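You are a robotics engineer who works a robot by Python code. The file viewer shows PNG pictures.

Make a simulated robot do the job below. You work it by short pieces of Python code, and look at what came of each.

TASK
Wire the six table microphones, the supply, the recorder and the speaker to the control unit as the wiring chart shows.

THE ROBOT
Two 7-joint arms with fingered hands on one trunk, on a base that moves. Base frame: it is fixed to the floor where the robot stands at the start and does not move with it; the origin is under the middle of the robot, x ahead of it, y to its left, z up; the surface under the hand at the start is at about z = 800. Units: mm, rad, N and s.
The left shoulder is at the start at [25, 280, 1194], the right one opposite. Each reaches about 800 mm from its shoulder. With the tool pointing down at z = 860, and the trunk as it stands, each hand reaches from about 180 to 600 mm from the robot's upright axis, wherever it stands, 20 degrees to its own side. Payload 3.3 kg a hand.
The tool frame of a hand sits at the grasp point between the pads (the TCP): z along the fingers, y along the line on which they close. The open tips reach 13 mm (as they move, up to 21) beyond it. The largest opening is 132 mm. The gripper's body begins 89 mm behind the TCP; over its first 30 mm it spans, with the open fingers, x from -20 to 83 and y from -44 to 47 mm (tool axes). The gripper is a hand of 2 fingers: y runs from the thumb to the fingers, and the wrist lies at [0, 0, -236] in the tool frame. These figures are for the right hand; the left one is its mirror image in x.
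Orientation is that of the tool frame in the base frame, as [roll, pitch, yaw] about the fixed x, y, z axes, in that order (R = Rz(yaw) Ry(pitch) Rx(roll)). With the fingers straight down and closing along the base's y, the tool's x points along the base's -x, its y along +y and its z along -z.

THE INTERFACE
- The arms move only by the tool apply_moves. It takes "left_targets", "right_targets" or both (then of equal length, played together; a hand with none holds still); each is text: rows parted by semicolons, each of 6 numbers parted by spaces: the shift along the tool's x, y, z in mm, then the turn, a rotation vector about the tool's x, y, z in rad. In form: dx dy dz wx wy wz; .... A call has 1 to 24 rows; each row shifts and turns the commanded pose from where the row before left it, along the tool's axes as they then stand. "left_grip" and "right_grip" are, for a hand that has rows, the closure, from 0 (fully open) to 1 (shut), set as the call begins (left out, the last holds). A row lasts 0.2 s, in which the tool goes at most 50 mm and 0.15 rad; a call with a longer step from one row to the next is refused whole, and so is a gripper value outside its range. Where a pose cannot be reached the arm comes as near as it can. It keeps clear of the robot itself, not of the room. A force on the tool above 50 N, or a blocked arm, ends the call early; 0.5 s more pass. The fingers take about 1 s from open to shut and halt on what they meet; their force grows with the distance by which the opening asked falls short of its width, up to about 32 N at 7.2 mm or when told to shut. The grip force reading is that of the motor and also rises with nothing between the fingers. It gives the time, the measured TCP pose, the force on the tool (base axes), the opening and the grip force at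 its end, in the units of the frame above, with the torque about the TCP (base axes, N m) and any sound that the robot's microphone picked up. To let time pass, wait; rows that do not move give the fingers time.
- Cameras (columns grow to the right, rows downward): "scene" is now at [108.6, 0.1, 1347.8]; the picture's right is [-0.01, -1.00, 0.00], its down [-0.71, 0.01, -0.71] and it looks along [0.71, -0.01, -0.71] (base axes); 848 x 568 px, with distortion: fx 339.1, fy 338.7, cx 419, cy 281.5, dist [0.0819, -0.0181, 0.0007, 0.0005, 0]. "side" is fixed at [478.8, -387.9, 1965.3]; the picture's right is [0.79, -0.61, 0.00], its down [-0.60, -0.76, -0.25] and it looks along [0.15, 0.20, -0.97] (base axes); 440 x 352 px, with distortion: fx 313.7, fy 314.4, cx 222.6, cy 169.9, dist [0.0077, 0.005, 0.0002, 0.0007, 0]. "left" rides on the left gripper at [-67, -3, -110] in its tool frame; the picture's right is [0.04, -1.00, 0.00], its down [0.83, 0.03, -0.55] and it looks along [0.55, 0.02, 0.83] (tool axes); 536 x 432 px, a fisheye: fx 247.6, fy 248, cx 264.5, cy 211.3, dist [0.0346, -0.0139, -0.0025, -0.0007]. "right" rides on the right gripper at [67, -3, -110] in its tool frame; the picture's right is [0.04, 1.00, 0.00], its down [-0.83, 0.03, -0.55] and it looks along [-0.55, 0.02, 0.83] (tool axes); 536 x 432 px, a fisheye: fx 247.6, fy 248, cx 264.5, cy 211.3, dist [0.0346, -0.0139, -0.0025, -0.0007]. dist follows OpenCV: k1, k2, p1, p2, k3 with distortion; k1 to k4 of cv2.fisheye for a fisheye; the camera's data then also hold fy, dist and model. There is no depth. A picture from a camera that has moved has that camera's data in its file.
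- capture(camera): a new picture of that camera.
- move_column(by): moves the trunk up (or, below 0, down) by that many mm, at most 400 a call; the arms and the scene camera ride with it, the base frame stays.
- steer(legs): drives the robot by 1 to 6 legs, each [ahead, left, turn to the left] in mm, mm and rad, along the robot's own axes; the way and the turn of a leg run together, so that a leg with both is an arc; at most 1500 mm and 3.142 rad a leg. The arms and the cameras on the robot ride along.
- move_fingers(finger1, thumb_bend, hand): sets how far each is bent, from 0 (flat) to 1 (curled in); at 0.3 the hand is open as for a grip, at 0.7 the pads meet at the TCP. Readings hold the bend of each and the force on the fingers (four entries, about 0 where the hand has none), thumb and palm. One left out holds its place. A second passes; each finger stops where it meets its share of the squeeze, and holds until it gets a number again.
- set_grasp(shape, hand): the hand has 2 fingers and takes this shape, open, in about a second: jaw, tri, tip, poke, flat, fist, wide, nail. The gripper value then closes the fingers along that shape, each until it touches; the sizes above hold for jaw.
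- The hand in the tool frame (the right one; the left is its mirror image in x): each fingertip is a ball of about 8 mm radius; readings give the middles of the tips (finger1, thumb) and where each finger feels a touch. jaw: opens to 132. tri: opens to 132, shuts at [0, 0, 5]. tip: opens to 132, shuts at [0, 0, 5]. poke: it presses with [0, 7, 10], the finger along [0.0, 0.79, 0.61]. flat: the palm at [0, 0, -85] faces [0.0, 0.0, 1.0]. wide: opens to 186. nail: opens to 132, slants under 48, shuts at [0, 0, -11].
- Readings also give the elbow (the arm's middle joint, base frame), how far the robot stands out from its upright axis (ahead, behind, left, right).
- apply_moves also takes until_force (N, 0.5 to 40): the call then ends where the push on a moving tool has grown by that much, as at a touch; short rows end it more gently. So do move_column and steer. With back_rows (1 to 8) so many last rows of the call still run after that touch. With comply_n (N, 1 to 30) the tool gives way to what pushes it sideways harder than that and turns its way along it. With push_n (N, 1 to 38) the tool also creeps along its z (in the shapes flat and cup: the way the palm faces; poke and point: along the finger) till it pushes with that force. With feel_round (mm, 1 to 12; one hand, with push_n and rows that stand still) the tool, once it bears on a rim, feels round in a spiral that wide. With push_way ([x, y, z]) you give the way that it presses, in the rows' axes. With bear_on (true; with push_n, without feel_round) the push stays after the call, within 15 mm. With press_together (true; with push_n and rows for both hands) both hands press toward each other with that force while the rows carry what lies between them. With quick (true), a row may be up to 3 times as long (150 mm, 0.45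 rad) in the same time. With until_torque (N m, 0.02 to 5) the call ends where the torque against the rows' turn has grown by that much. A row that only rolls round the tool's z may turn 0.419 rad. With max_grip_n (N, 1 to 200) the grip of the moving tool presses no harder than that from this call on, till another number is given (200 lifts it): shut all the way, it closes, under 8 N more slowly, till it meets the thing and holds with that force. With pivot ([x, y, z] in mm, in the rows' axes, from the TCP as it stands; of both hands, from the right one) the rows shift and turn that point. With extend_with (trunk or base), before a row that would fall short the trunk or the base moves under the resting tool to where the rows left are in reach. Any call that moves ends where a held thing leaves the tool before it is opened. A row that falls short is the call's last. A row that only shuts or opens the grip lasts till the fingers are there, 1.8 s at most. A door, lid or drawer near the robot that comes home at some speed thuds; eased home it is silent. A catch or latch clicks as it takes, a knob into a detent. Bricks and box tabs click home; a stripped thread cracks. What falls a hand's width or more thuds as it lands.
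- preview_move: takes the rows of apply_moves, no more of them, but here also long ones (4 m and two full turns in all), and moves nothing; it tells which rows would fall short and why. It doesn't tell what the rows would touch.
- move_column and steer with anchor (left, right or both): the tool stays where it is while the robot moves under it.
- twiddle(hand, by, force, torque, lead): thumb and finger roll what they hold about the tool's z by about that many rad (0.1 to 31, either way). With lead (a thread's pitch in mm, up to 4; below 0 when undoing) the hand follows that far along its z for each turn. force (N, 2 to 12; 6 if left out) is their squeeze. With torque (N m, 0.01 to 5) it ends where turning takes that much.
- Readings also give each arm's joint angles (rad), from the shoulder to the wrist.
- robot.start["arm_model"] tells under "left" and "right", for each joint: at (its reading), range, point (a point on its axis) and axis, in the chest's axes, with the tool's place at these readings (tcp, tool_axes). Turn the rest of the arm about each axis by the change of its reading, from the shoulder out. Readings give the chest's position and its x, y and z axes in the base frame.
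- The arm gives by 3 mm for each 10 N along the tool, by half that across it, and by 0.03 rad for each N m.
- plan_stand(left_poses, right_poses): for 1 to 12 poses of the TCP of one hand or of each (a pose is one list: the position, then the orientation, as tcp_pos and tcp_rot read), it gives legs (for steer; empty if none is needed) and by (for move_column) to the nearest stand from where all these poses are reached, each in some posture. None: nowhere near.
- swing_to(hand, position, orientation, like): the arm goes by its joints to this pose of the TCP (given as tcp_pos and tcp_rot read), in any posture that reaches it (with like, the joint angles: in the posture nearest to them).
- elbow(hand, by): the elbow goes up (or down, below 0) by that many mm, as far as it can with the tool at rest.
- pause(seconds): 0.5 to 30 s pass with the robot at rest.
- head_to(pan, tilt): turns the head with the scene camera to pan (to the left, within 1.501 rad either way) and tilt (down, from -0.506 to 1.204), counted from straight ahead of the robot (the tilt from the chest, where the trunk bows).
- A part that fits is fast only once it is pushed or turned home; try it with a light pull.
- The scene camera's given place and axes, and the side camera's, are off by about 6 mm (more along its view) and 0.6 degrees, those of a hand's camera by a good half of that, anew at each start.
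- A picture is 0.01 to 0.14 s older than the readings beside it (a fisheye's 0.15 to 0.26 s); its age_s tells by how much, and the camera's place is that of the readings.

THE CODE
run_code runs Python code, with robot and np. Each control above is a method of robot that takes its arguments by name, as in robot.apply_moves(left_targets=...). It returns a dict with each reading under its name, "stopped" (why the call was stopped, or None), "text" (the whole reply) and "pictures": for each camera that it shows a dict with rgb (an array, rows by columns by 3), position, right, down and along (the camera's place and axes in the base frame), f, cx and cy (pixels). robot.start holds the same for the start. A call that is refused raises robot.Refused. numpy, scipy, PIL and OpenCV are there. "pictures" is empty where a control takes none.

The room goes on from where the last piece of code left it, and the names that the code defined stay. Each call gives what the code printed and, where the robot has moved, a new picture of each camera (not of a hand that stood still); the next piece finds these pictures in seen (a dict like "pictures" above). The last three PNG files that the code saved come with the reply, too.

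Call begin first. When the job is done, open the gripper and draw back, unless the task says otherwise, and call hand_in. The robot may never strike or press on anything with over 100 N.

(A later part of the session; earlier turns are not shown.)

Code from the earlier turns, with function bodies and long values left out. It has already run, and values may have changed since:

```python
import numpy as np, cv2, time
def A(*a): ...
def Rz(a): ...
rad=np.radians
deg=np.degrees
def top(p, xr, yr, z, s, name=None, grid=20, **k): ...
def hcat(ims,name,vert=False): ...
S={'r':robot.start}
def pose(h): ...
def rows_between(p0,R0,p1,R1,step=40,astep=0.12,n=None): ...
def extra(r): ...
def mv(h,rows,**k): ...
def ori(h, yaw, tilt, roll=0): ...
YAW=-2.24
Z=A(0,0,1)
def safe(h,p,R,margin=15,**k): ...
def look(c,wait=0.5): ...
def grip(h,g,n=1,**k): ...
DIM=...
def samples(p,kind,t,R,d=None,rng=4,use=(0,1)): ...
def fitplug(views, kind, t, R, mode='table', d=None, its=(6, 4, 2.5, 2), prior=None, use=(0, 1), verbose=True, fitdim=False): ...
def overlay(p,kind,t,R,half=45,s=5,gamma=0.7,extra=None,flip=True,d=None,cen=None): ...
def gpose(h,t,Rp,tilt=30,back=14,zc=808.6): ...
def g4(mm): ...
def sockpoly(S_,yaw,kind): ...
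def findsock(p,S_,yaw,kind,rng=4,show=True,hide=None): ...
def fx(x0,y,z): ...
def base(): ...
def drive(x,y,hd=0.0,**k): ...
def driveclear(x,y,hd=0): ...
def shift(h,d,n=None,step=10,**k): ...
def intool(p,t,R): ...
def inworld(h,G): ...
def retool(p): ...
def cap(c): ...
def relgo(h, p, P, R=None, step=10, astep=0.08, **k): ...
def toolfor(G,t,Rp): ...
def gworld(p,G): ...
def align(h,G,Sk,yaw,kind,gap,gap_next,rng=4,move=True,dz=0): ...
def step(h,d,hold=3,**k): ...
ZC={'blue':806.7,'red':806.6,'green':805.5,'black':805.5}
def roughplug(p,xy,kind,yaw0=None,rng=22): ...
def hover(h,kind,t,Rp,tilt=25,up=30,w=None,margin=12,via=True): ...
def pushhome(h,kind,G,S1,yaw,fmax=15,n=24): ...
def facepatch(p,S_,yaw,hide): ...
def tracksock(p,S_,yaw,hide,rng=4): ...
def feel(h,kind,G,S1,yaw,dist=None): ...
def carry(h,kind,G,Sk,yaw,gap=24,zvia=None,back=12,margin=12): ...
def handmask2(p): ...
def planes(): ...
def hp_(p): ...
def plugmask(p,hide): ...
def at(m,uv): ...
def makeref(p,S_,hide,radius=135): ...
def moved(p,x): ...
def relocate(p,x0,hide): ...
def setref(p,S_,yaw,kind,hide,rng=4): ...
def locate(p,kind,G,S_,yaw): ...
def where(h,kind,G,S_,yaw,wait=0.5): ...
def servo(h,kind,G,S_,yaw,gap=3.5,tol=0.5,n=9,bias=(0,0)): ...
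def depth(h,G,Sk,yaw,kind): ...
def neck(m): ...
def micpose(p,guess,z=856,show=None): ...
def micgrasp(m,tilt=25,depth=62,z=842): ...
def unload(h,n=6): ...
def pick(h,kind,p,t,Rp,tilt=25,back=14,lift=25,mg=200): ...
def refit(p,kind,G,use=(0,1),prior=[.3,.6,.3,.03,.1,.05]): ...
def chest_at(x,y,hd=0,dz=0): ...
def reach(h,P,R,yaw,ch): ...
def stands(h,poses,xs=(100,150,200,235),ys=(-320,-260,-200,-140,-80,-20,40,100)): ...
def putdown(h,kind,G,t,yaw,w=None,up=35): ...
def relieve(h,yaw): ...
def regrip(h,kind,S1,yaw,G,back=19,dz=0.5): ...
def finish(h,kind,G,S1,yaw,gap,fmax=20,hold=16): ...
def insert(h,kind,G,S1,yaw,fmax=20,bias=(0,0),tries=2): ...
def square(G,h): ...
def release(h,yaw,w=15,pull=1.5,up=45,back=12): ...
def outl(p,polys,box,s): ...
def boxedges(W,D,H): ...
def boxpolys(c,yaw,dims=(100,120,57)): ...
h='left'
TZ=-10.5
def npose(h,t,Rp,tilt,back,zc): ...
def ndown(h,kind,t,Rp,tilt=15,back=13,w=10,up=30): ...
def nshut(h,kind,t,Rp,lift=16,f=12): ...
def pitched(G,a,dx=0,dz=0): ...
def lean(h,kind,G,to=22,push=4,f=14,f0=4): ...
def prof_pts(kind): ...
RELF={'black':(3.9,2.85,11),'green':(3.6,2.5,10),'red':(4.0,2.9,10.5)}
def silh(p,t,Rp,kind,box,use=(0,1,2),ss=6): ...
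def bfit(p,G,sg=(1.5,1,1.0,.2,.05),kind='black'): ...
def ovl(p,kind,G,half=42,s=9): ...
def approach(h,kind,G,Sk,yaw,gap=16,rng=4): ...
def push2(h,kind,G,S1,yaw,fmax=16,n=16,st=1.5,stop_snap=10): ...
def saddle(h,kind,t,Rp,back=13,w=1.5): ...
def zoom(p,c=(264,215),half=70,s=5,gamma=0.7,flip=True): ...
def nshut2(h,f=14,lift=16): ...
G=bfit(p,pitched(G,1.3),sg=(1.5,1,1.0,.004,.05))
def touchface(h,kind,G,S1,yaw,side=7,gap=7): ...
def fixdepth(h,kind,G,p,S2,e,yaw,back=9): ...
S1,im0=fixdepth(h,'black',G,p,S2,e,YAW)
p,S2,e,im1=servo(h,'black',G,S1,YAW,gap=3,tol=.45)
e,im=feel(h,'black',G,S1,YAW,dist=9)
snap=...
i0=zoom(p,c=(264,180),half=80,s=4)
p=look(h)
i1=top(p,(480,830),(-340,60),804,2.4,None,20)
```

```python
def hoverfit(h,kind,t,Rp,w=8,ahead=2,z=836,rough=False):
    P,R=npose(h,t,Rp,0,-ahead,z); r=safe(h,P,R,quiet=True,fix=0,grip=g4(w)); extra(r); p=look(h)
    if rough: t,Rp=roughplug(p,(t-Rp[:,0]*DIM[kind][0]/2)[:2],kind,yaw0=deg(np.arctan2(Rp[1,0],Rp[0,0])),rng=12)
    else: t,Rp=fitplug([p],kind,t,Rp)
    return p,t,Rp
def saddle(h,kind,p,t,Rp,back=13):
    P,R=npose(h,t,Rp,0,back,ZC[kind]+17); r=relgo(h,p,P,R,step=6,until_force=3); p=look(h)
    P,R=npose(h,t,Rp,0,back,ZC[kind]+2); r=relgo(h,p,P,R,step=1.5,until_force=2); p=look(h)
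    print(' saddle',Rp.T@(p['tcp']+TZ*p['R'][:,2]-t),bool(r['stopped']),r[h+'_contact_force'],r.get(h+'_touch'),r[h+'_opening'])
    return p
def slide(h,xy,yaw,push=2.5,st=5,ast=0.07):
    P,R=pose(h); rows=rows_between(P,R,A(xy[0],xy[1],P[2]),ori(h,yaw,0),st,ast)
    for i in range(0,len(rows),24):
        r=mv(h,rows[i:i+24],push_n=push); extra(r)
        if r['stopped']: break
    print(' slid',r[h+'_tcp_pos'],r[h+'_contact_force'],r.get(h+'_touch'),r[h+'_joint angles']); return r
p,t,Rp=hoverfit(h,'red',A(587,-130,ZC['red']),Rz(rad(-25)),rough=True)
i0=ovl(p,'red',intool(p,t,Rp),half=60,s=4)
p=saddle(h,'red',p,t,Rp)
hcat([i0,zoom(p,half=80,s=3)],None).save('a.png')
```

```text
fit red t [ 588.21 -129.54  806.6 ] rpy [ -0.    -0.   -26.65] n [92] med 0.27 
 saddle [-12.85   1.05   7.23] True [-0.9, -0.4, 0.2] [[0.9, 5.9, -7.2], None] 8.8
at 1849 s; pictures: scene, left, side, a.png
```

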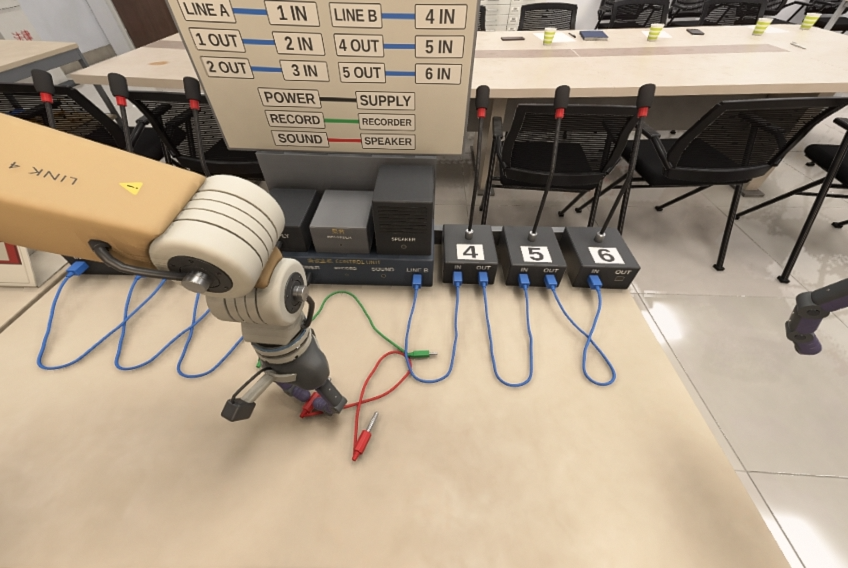

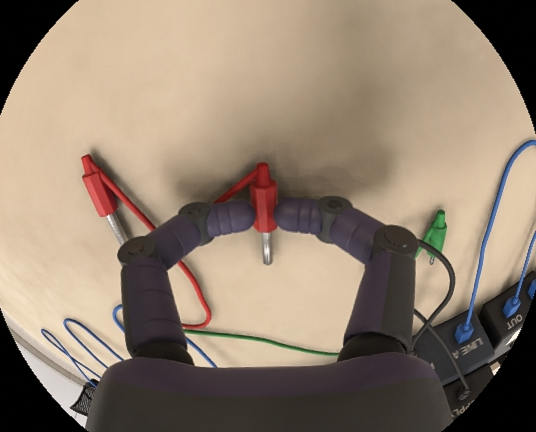

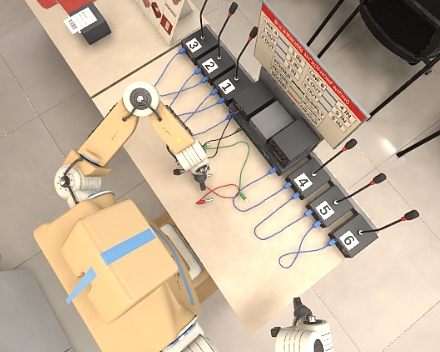

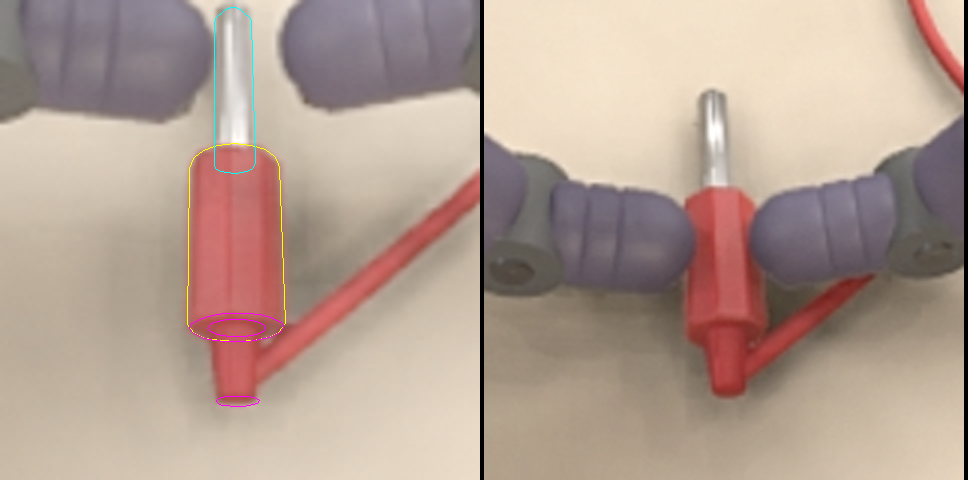

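```python
r=slide(h,(560,-75),45)
r=slide(h,(540,40),62,st=7)
p=look(h); zoom(p,half=100,s=3).save('a.png')
```

```text
slid [559.7, -74.5, 802.1] [-0.2, -1.2, 3.1] [[1.1, 7.3, -7.4], [-0.4, -6.3, -7.6]] [1.895, 0.478, -1.962, 2.142, -1.222, 0.059, 2.419]
 slid [539.5, 40.3, 801.3] [0.4, -1.1, 3.5] [[0.6, 5.8, -7.8], [0.1, -5.4, -7.9]] [1.937, 0.915, -2.023, 2.272, -1.292, 0.017, 2.412]
at 1857 s; pictures: scene, left, side, a.png
```

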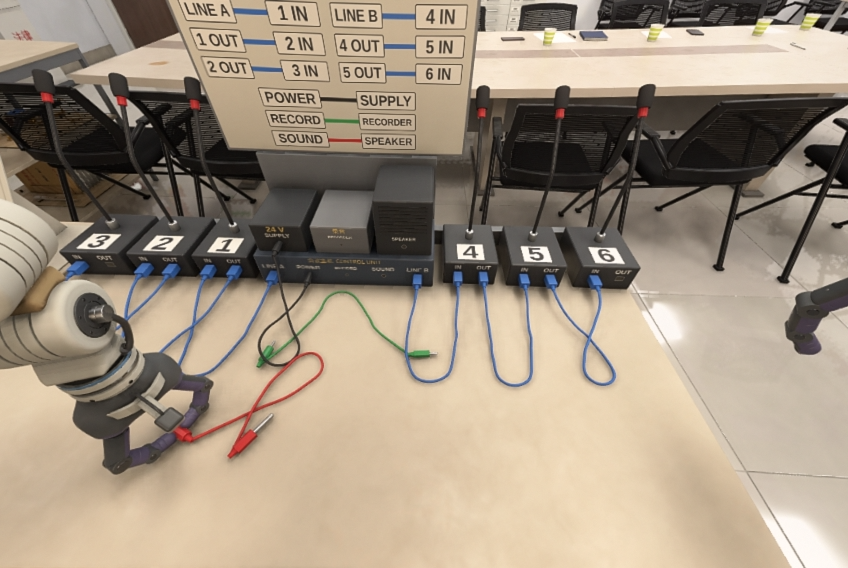

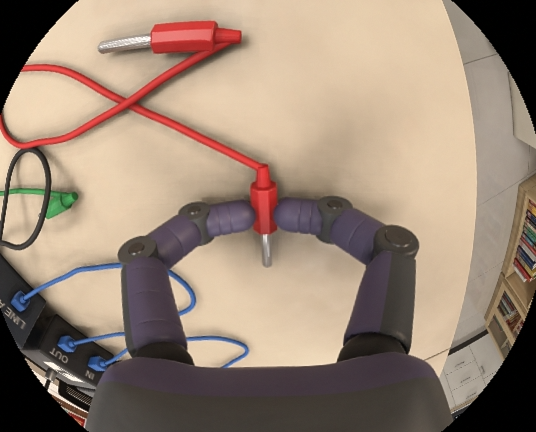

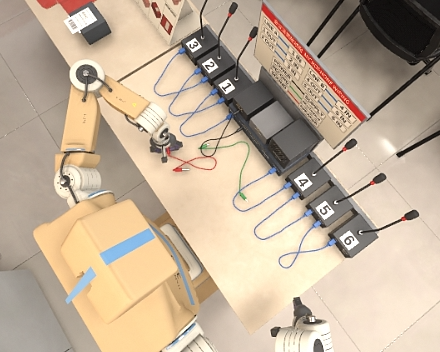

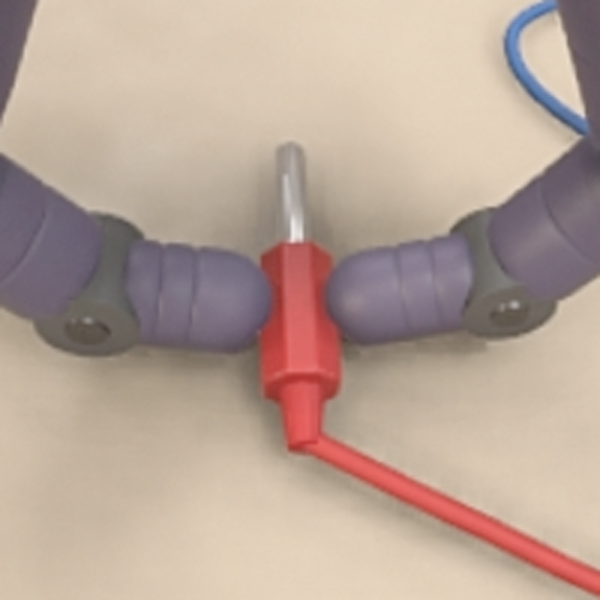

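```python
r=slide(h,(525,110),62,st=7)
r=slide(h,(530,190),62,st=7)
r=shift(h,Z*8,step=3); r=shift(h,Z*60,step=15)
r=safe(h,A(680,-170,900),ori(h,0,0),quiet=True,fix=0,grip=1.0); p=look(h)
top(p,(520,830),(-340,60),803,2.6,None,20).save('a.png')
```

```text
slid [525.9, 110.0, 801.5] [0.2, -1.3, 2.9] [[-0.2, 6.9, -7.8], [-0.7, -5.3, -7.6]] [1.979, 1.185, -2.047, 2.258, -1.368, 0.003, 2.138]
 slid [530.1, 189.3, 802.4] [-1.1, -0.2, 3.1] [[0.4, 5.9, -7.9], [-0.2, -5.6, -7.8]] [2.002, 1.368, -2.037, 2.039, -1.45, 0.019, 1.747]
at 1871 s; pictures: scene, left, side, a.png
```

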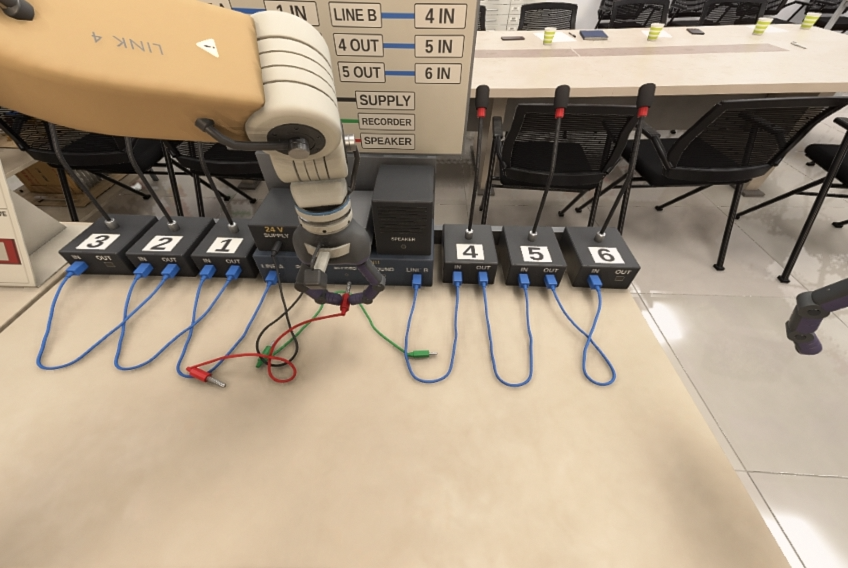

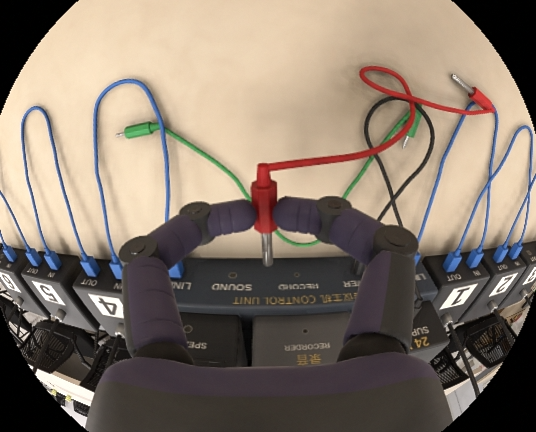

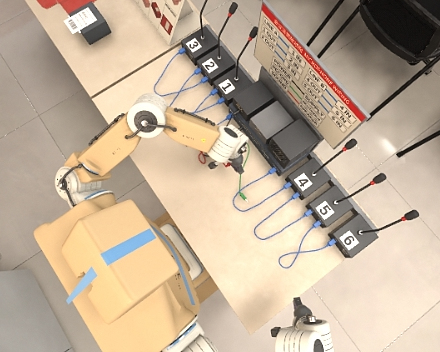

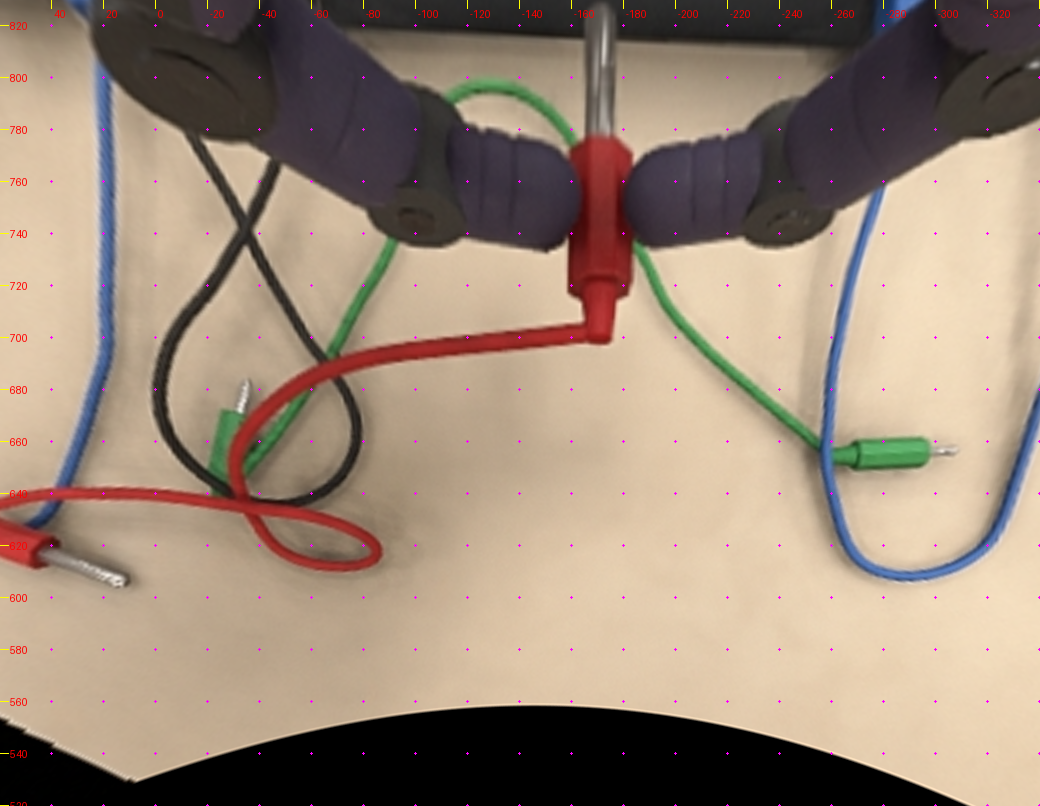

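```python
print(S['r'][h+'_opening'],S['r'][h+'_gripper_force'])
r=safe(h,A(570,-40,880),ori(h,30,0),quiet=True,fix=0,step=15,until_force=4); extra(r)
r=safe(h,A(535,120,850),ori(h,62,0),quiet=True,fix=0,step=15,until_force=4); extra(r)
print(r[h+'_tcp_pos'])
```

```text
6.8 13.9
[536.5, 122.3, 848.8]
at 1886 s; pictures: scene, left, side
```

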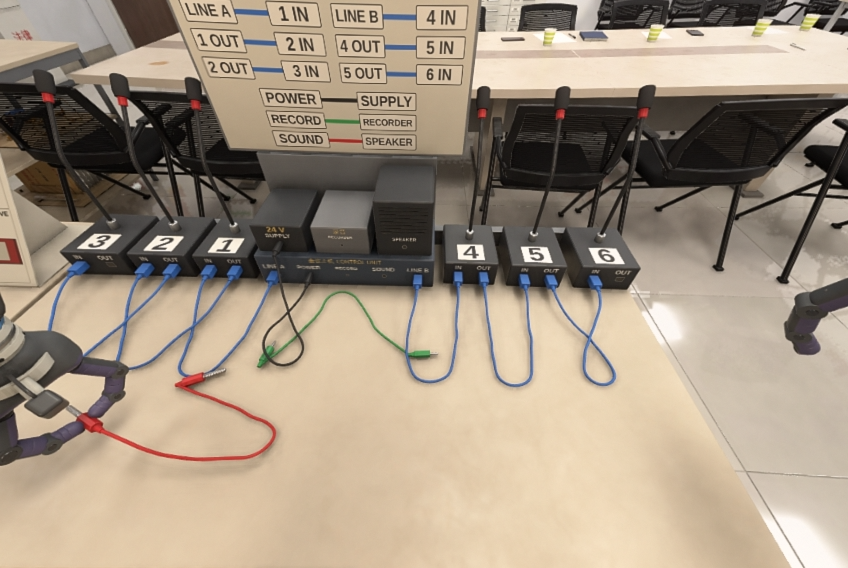

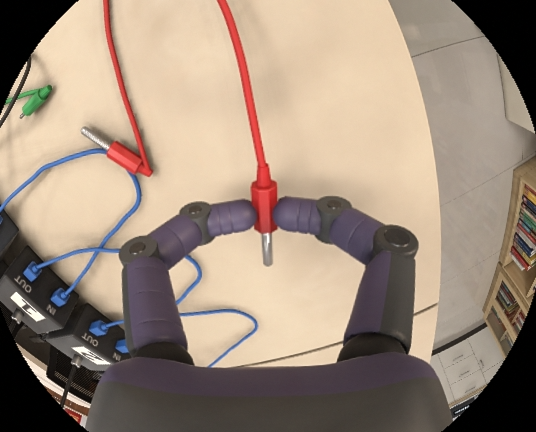

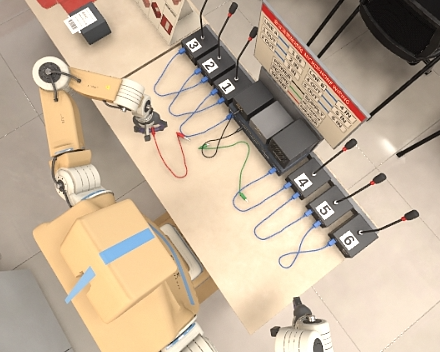

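```python
r=safe(h,A(515,190,815),ori(h,62,0),quiet=True,fix=0,step=12,until_force=4); extra(r)
r=shift(h,-Z*20,step=2,until_force=2); print(r[h+'_tcp_pos'],bool(r['stopped']))
r=grip(h,g4(28),n=3); r=shift(h,Z*50,step=12); p=look(h); zoom(p,half=100,s=3).save('a.png')
```

```text
[515.5, 188.8, 803.0] True
at 1895 s; pictures: scene, left, side, a.png
```

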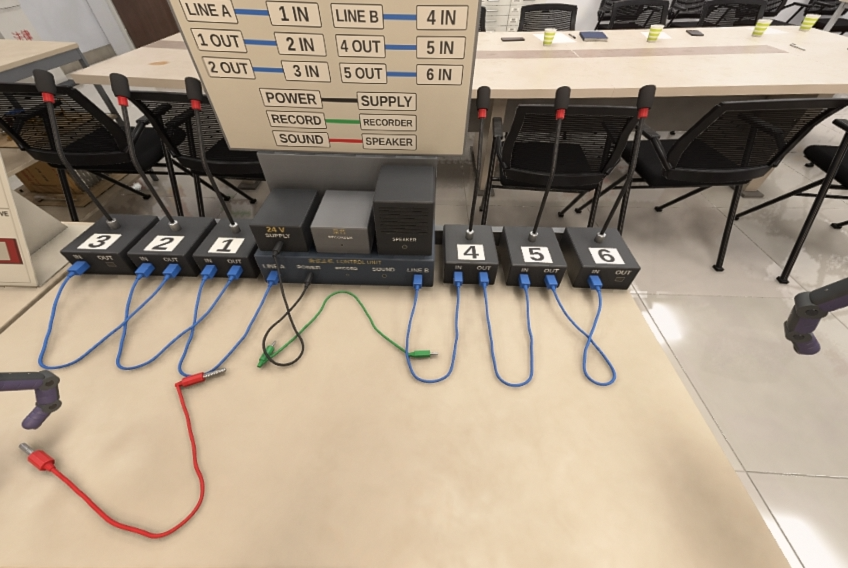

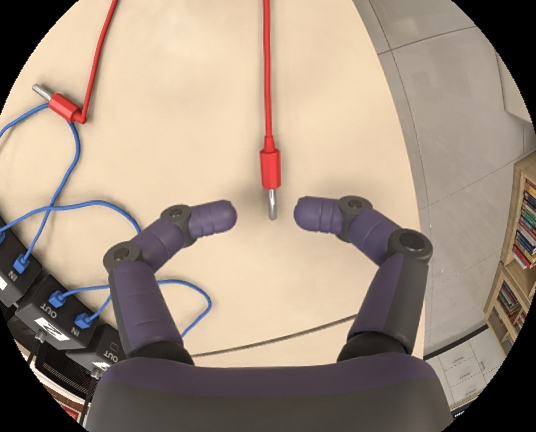

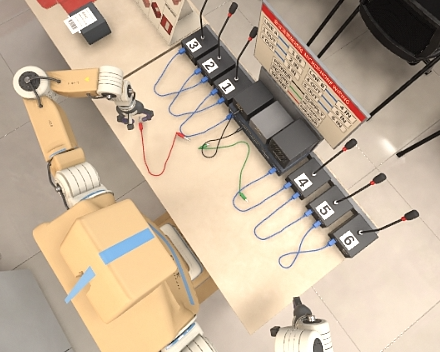

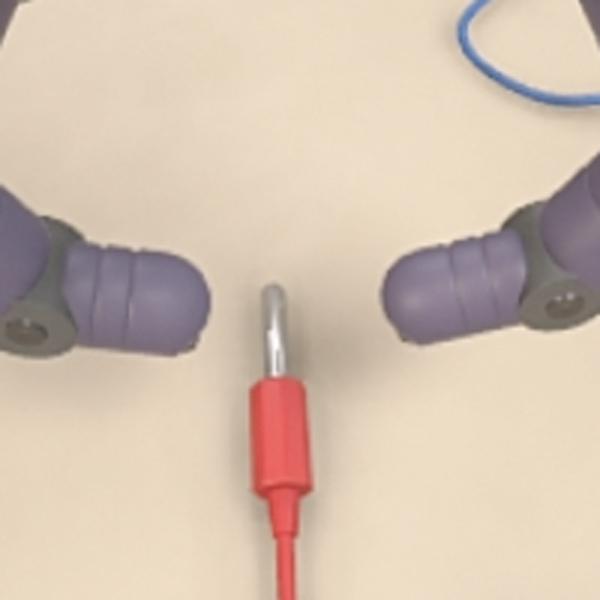

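```python
r=safe(h,A(640,0,900),ori(h,46,0),quiet=True,fix=0,grip=g4(1))
r=safe(h,A(686,-212,835),ori(h,46,0),quiet=True,fix=0,until_force=4); p=look(h); print(r[h+'_joint angles'],r['stopped'])
top(p,(620,760),(-310,-140),801.5,5,None,10).save('a.png')
```

```text
[1.976, -0.133, -2.149, 1.197, -1.103, 0.545, 2.169] None
at 1908 s; pictures: scene, left, side, a.png
```

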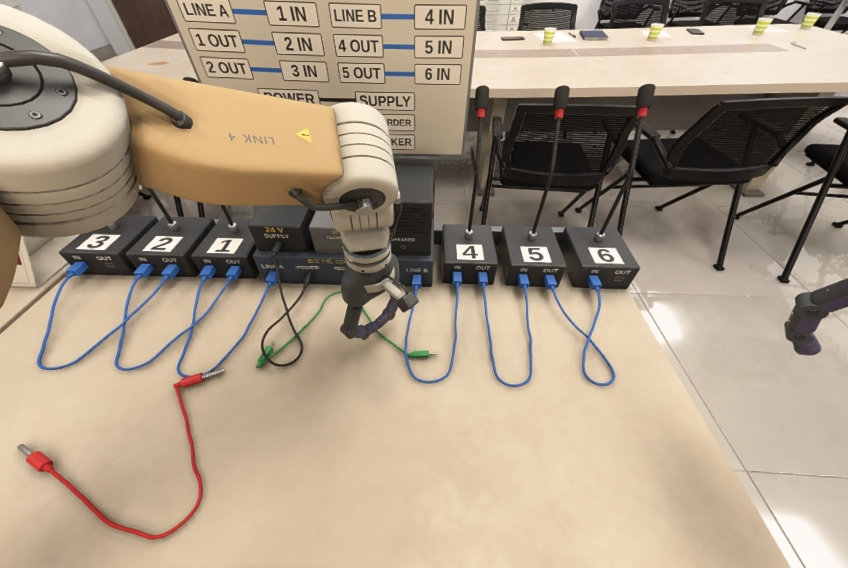

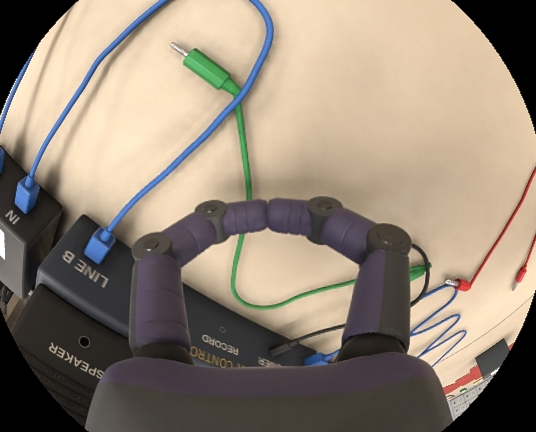

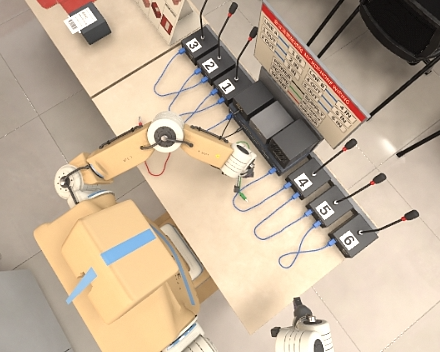

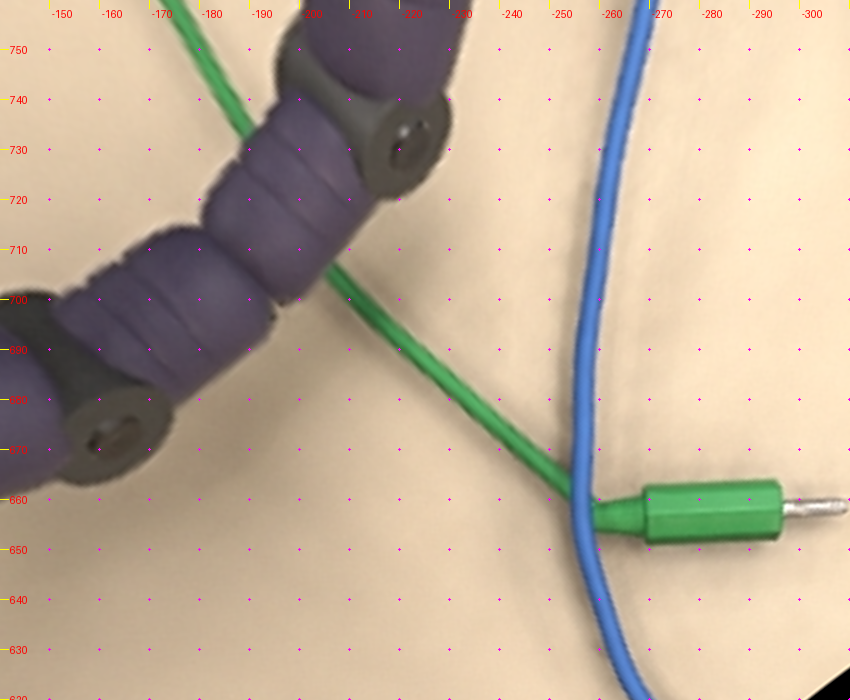

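```python
r=relgo(h,p,A(686,-213,808),step=8,until_force=3); p=look(h)
r=shift(h,-Z*14,step=1.5,until_force=2); print(r[h+'_tcp_pos'],bool(r['stopped']),r[h+'_contact_force'],r.get(h+'_touch'))
r=slide(h,(683,-165),46,push=3.5,st=3)
p=look(h); zoom(p,c=(264,160),half=140,s=2.5).save('a.png')
```

```text
[686.8, -212.6, 799.1] True [-1.1, 0.0, 0.9] None
 slid [685.5, -166.4, 799.7] [-0.5, -1.8, 2.9] None [1.901, 0.009, -2.157, 1.312, -1.066, 0.408, 2.135]
at 1916 s; pictures: scene, left, side, a.png
```

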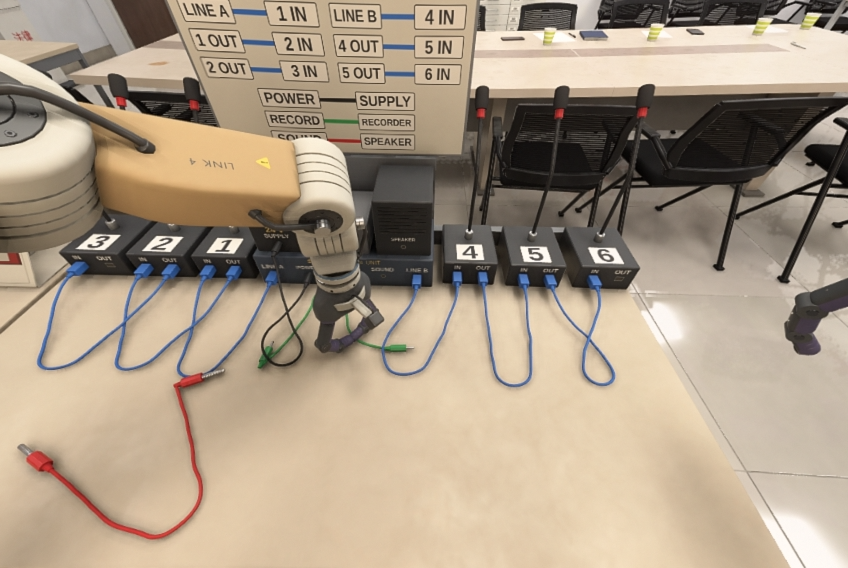

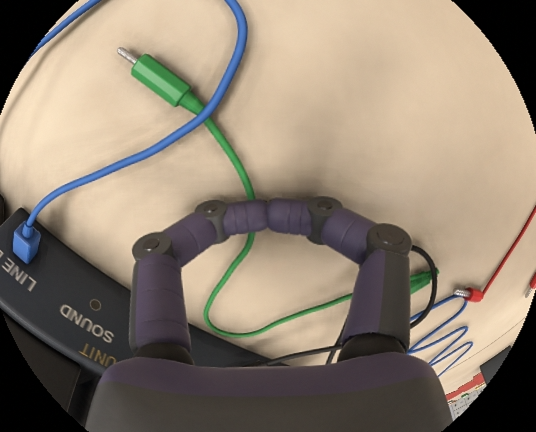

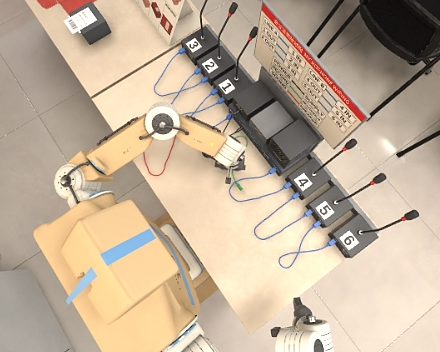

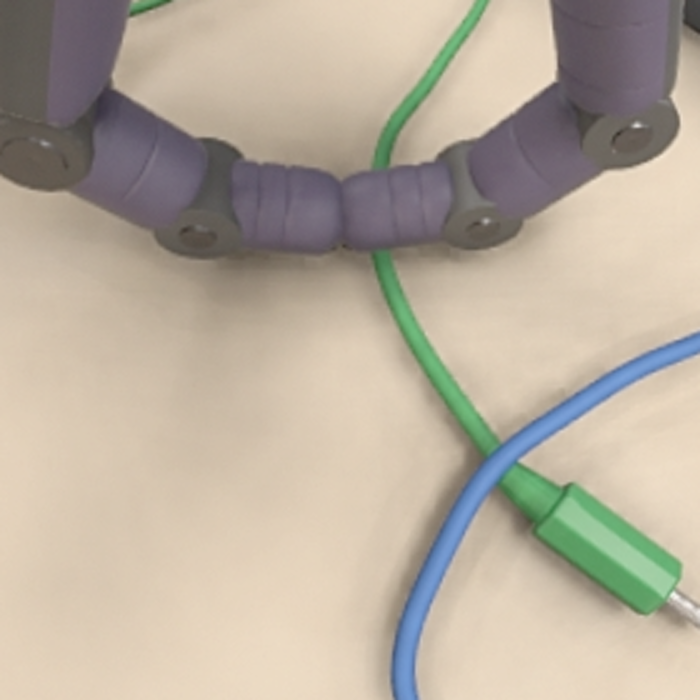

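```python
r=slide(h,(630,-125),46,push=3.5,st=3)
p=look(h); zoom(p,c=(264,160),half=140,s=2.5).save('a.png')
```

```text
slid [627.6, -123.9, 799.1] [0.9, -1.3, 3.4] None [1.932, 0.239, -2.082, 1.745, -1.089, 0.216, 2.295]
at 1921 s; pictures: scene, left, side, a.png
```

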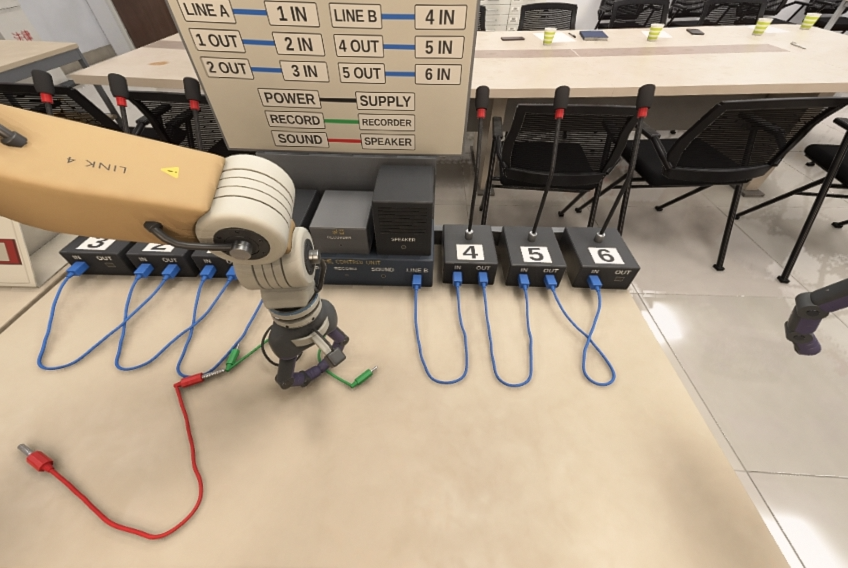

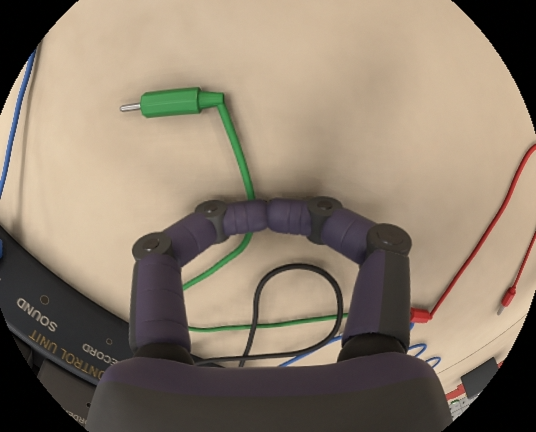

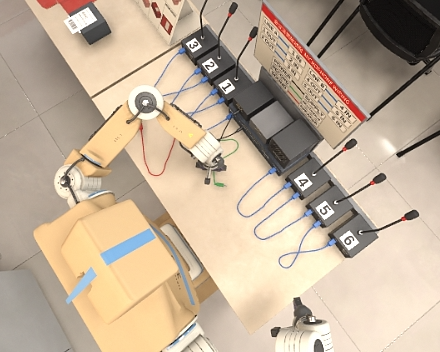

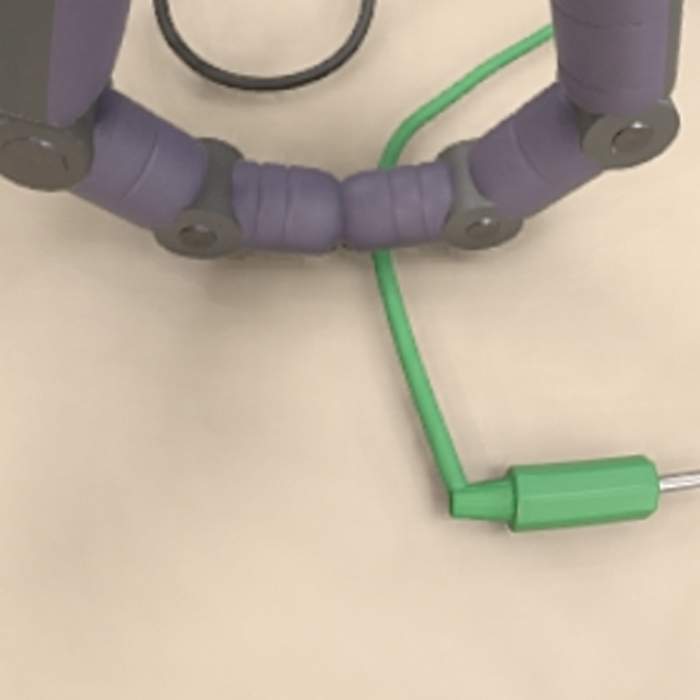

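```python
r=shift(h,Z*6,step=2); r=shift(h,Z*30,step=10)
r=safe(h,A(680,-150,890),ori(h,0,0),quiet=True,fix=0,grip=g4(22)); p=look(h)
top(p,(540,800),(-300,80),805,2.8,None,20).save('a.png')
```

```text
at 1926 s; pictures: scene, left, side, a.png
```

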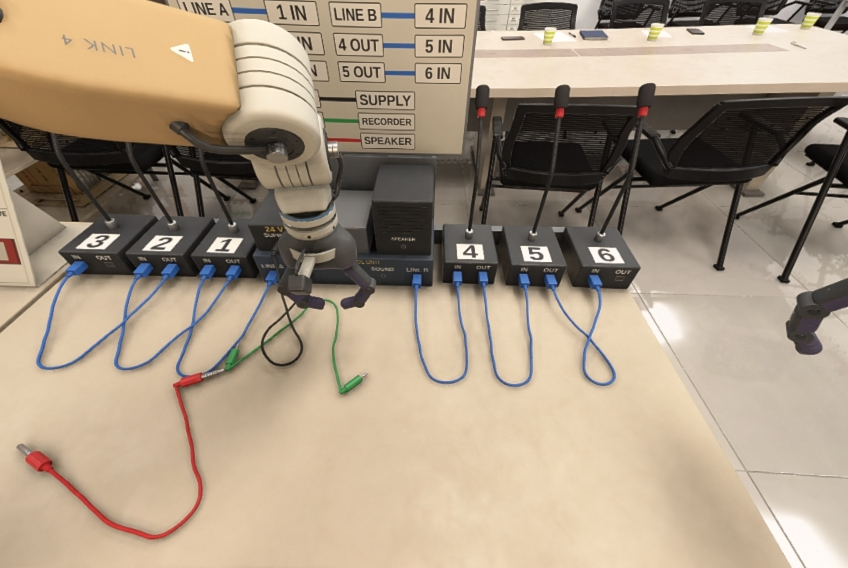

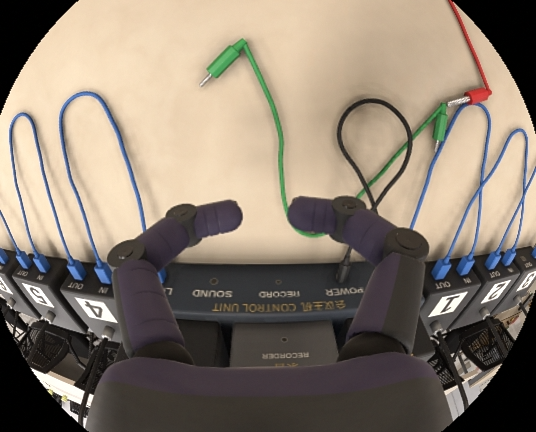

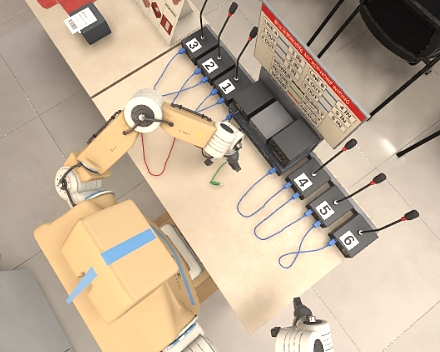

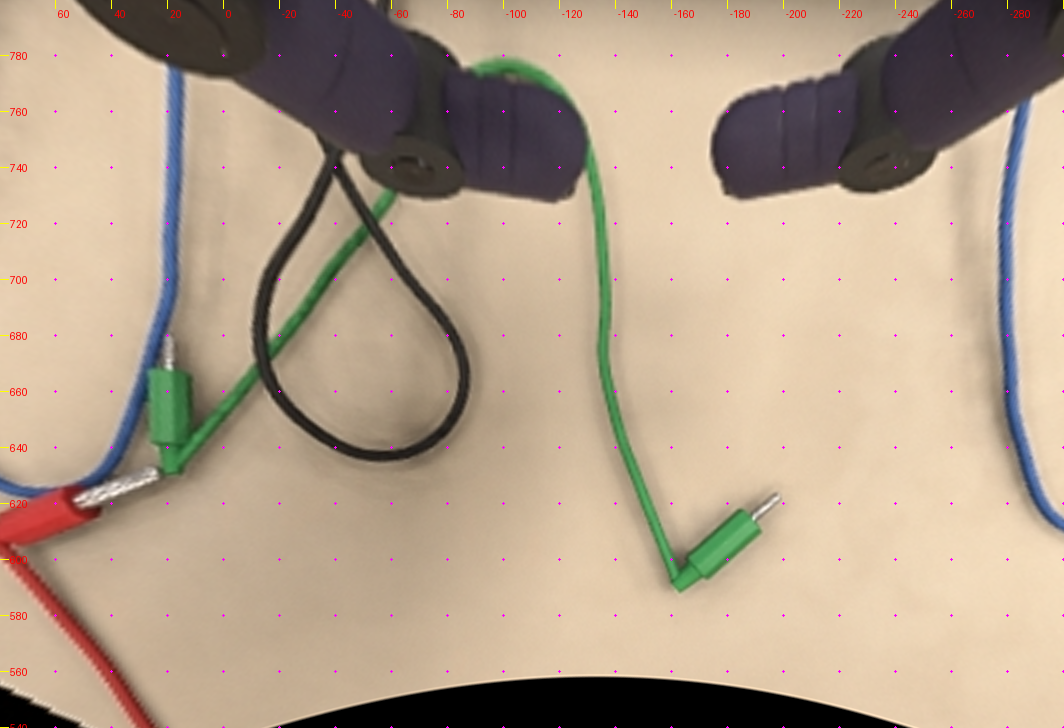

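```python
p,t,Rp=hoverfit(h,'green',A(615,-188,ZC['green']),Rz(rad(-47)),w=6,rough=True)
i0=ovl(p,'green',intool(p,t,Rp),half=60,s=4)
p=saddle(h,'green',p,t,Rp,back=12)
r=slide(h,(588,-200),-105,push=2.0,st=3)
p=look(h); i1=zoom(p,half=80,s=3)
r=grip(h,g4(23),n=3); r=shift(h,Z*25,step=8); p=look(h)
hcat([i0,i1,zoom(p,c=(264,180),half=120,s=2)],None).save('a.png')
```

```text
fit green t [ 613.92 -188.15  805.8 ] rpy [  0.     0.   -48.37] n [74] med 0.20 
 saddle [-11.73  -0.33   7.21] True [-0.1, -0.7, 0.3] [[-0.6, 4.7, -5.9], [0.4, -5.6, -6.4]] 6.2
 slid [586.8, -199.1, 801.5] [0.1, 1.2, 1.3] [[-0.1, 4.9, -7.5], [0.9, -5.1, -6.8]] [2.135, -0.105, -2.304, 1.806, -0.716, 0.326, 0.045]
at 1940 s; pictures: scene, left, side, a.png
```

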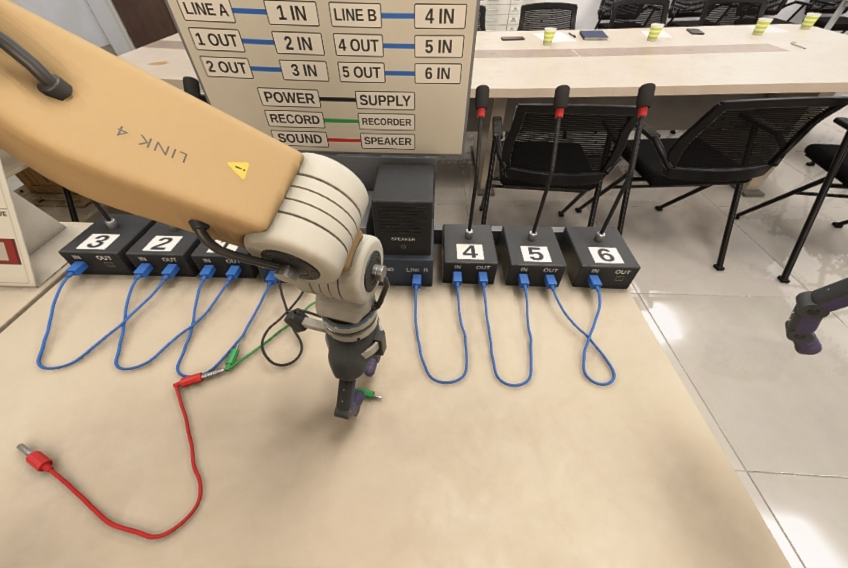

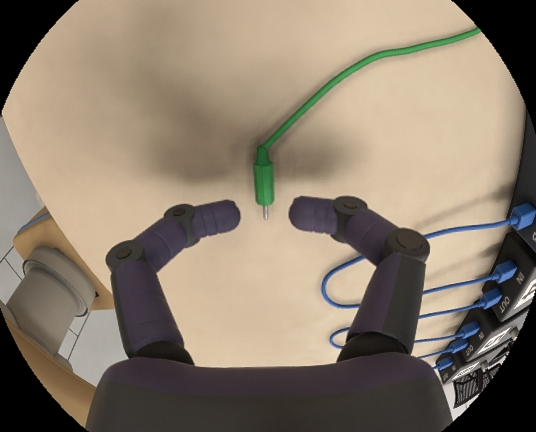

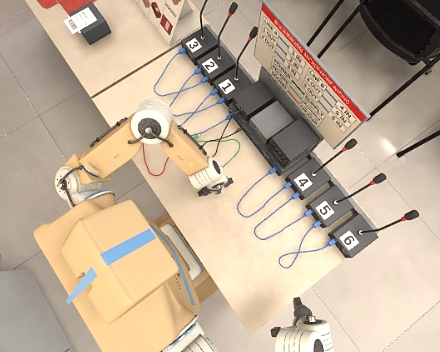

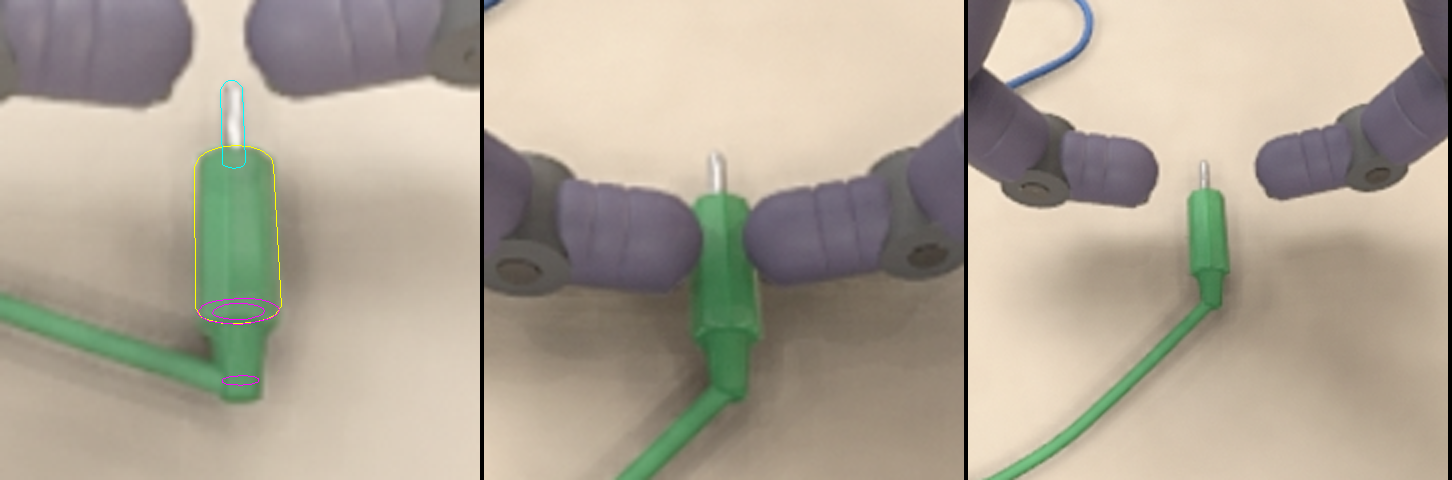

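```python
print(DIM['green'],ZC['green'])
DIM['green']=type(DIM['black'])([25,11.8,11.8,14,3.5,3.5]) if not isinstance(DIM['black'],np.ndarray) else A(25,11.8,11.8,14,3.5,3.5)
RELF['green']=(3.9,2.85,10.3); ZC['green']=805.6
t,Rp=roughplug(p,(586,-199),'green',yaw0=-105,rng=10)
i0=ovl(p,'green',intool(p,t,Rp),half=45,s=7)
p,t,Rp,e=ndown(h,'green',t,Rp,tilt=0,back=14.5,up=20)
hcat([i0,ovl(p,'green',intool(p,t,Rp),half=45,s=7)],None).save('a.png')
```

```text
[23.5, 12, 12, 14, 3.5, 3.5] 805.8
 fit green t [ 585.6  -210.43  805.6 ] rpy [  -0.      0.   -104.71] n [71] med 0.17 
 fit green t [ 585.92 -209.14  805.6 ] rpy [  -0.      0.   -104.87] n [76] med 0.07 
 tips in plug [-15.31  -1.04   3.06] True [1.1, 0.0, 0.0, 0.1, 0.3, 0.0] [[0.0, 17.2, -2.9], None] [2.075, -0.047, -2.239, 1.805, -0.81, 0.288, -0.005]
at 1945 s; pictures: scene, left, side, a.png
```

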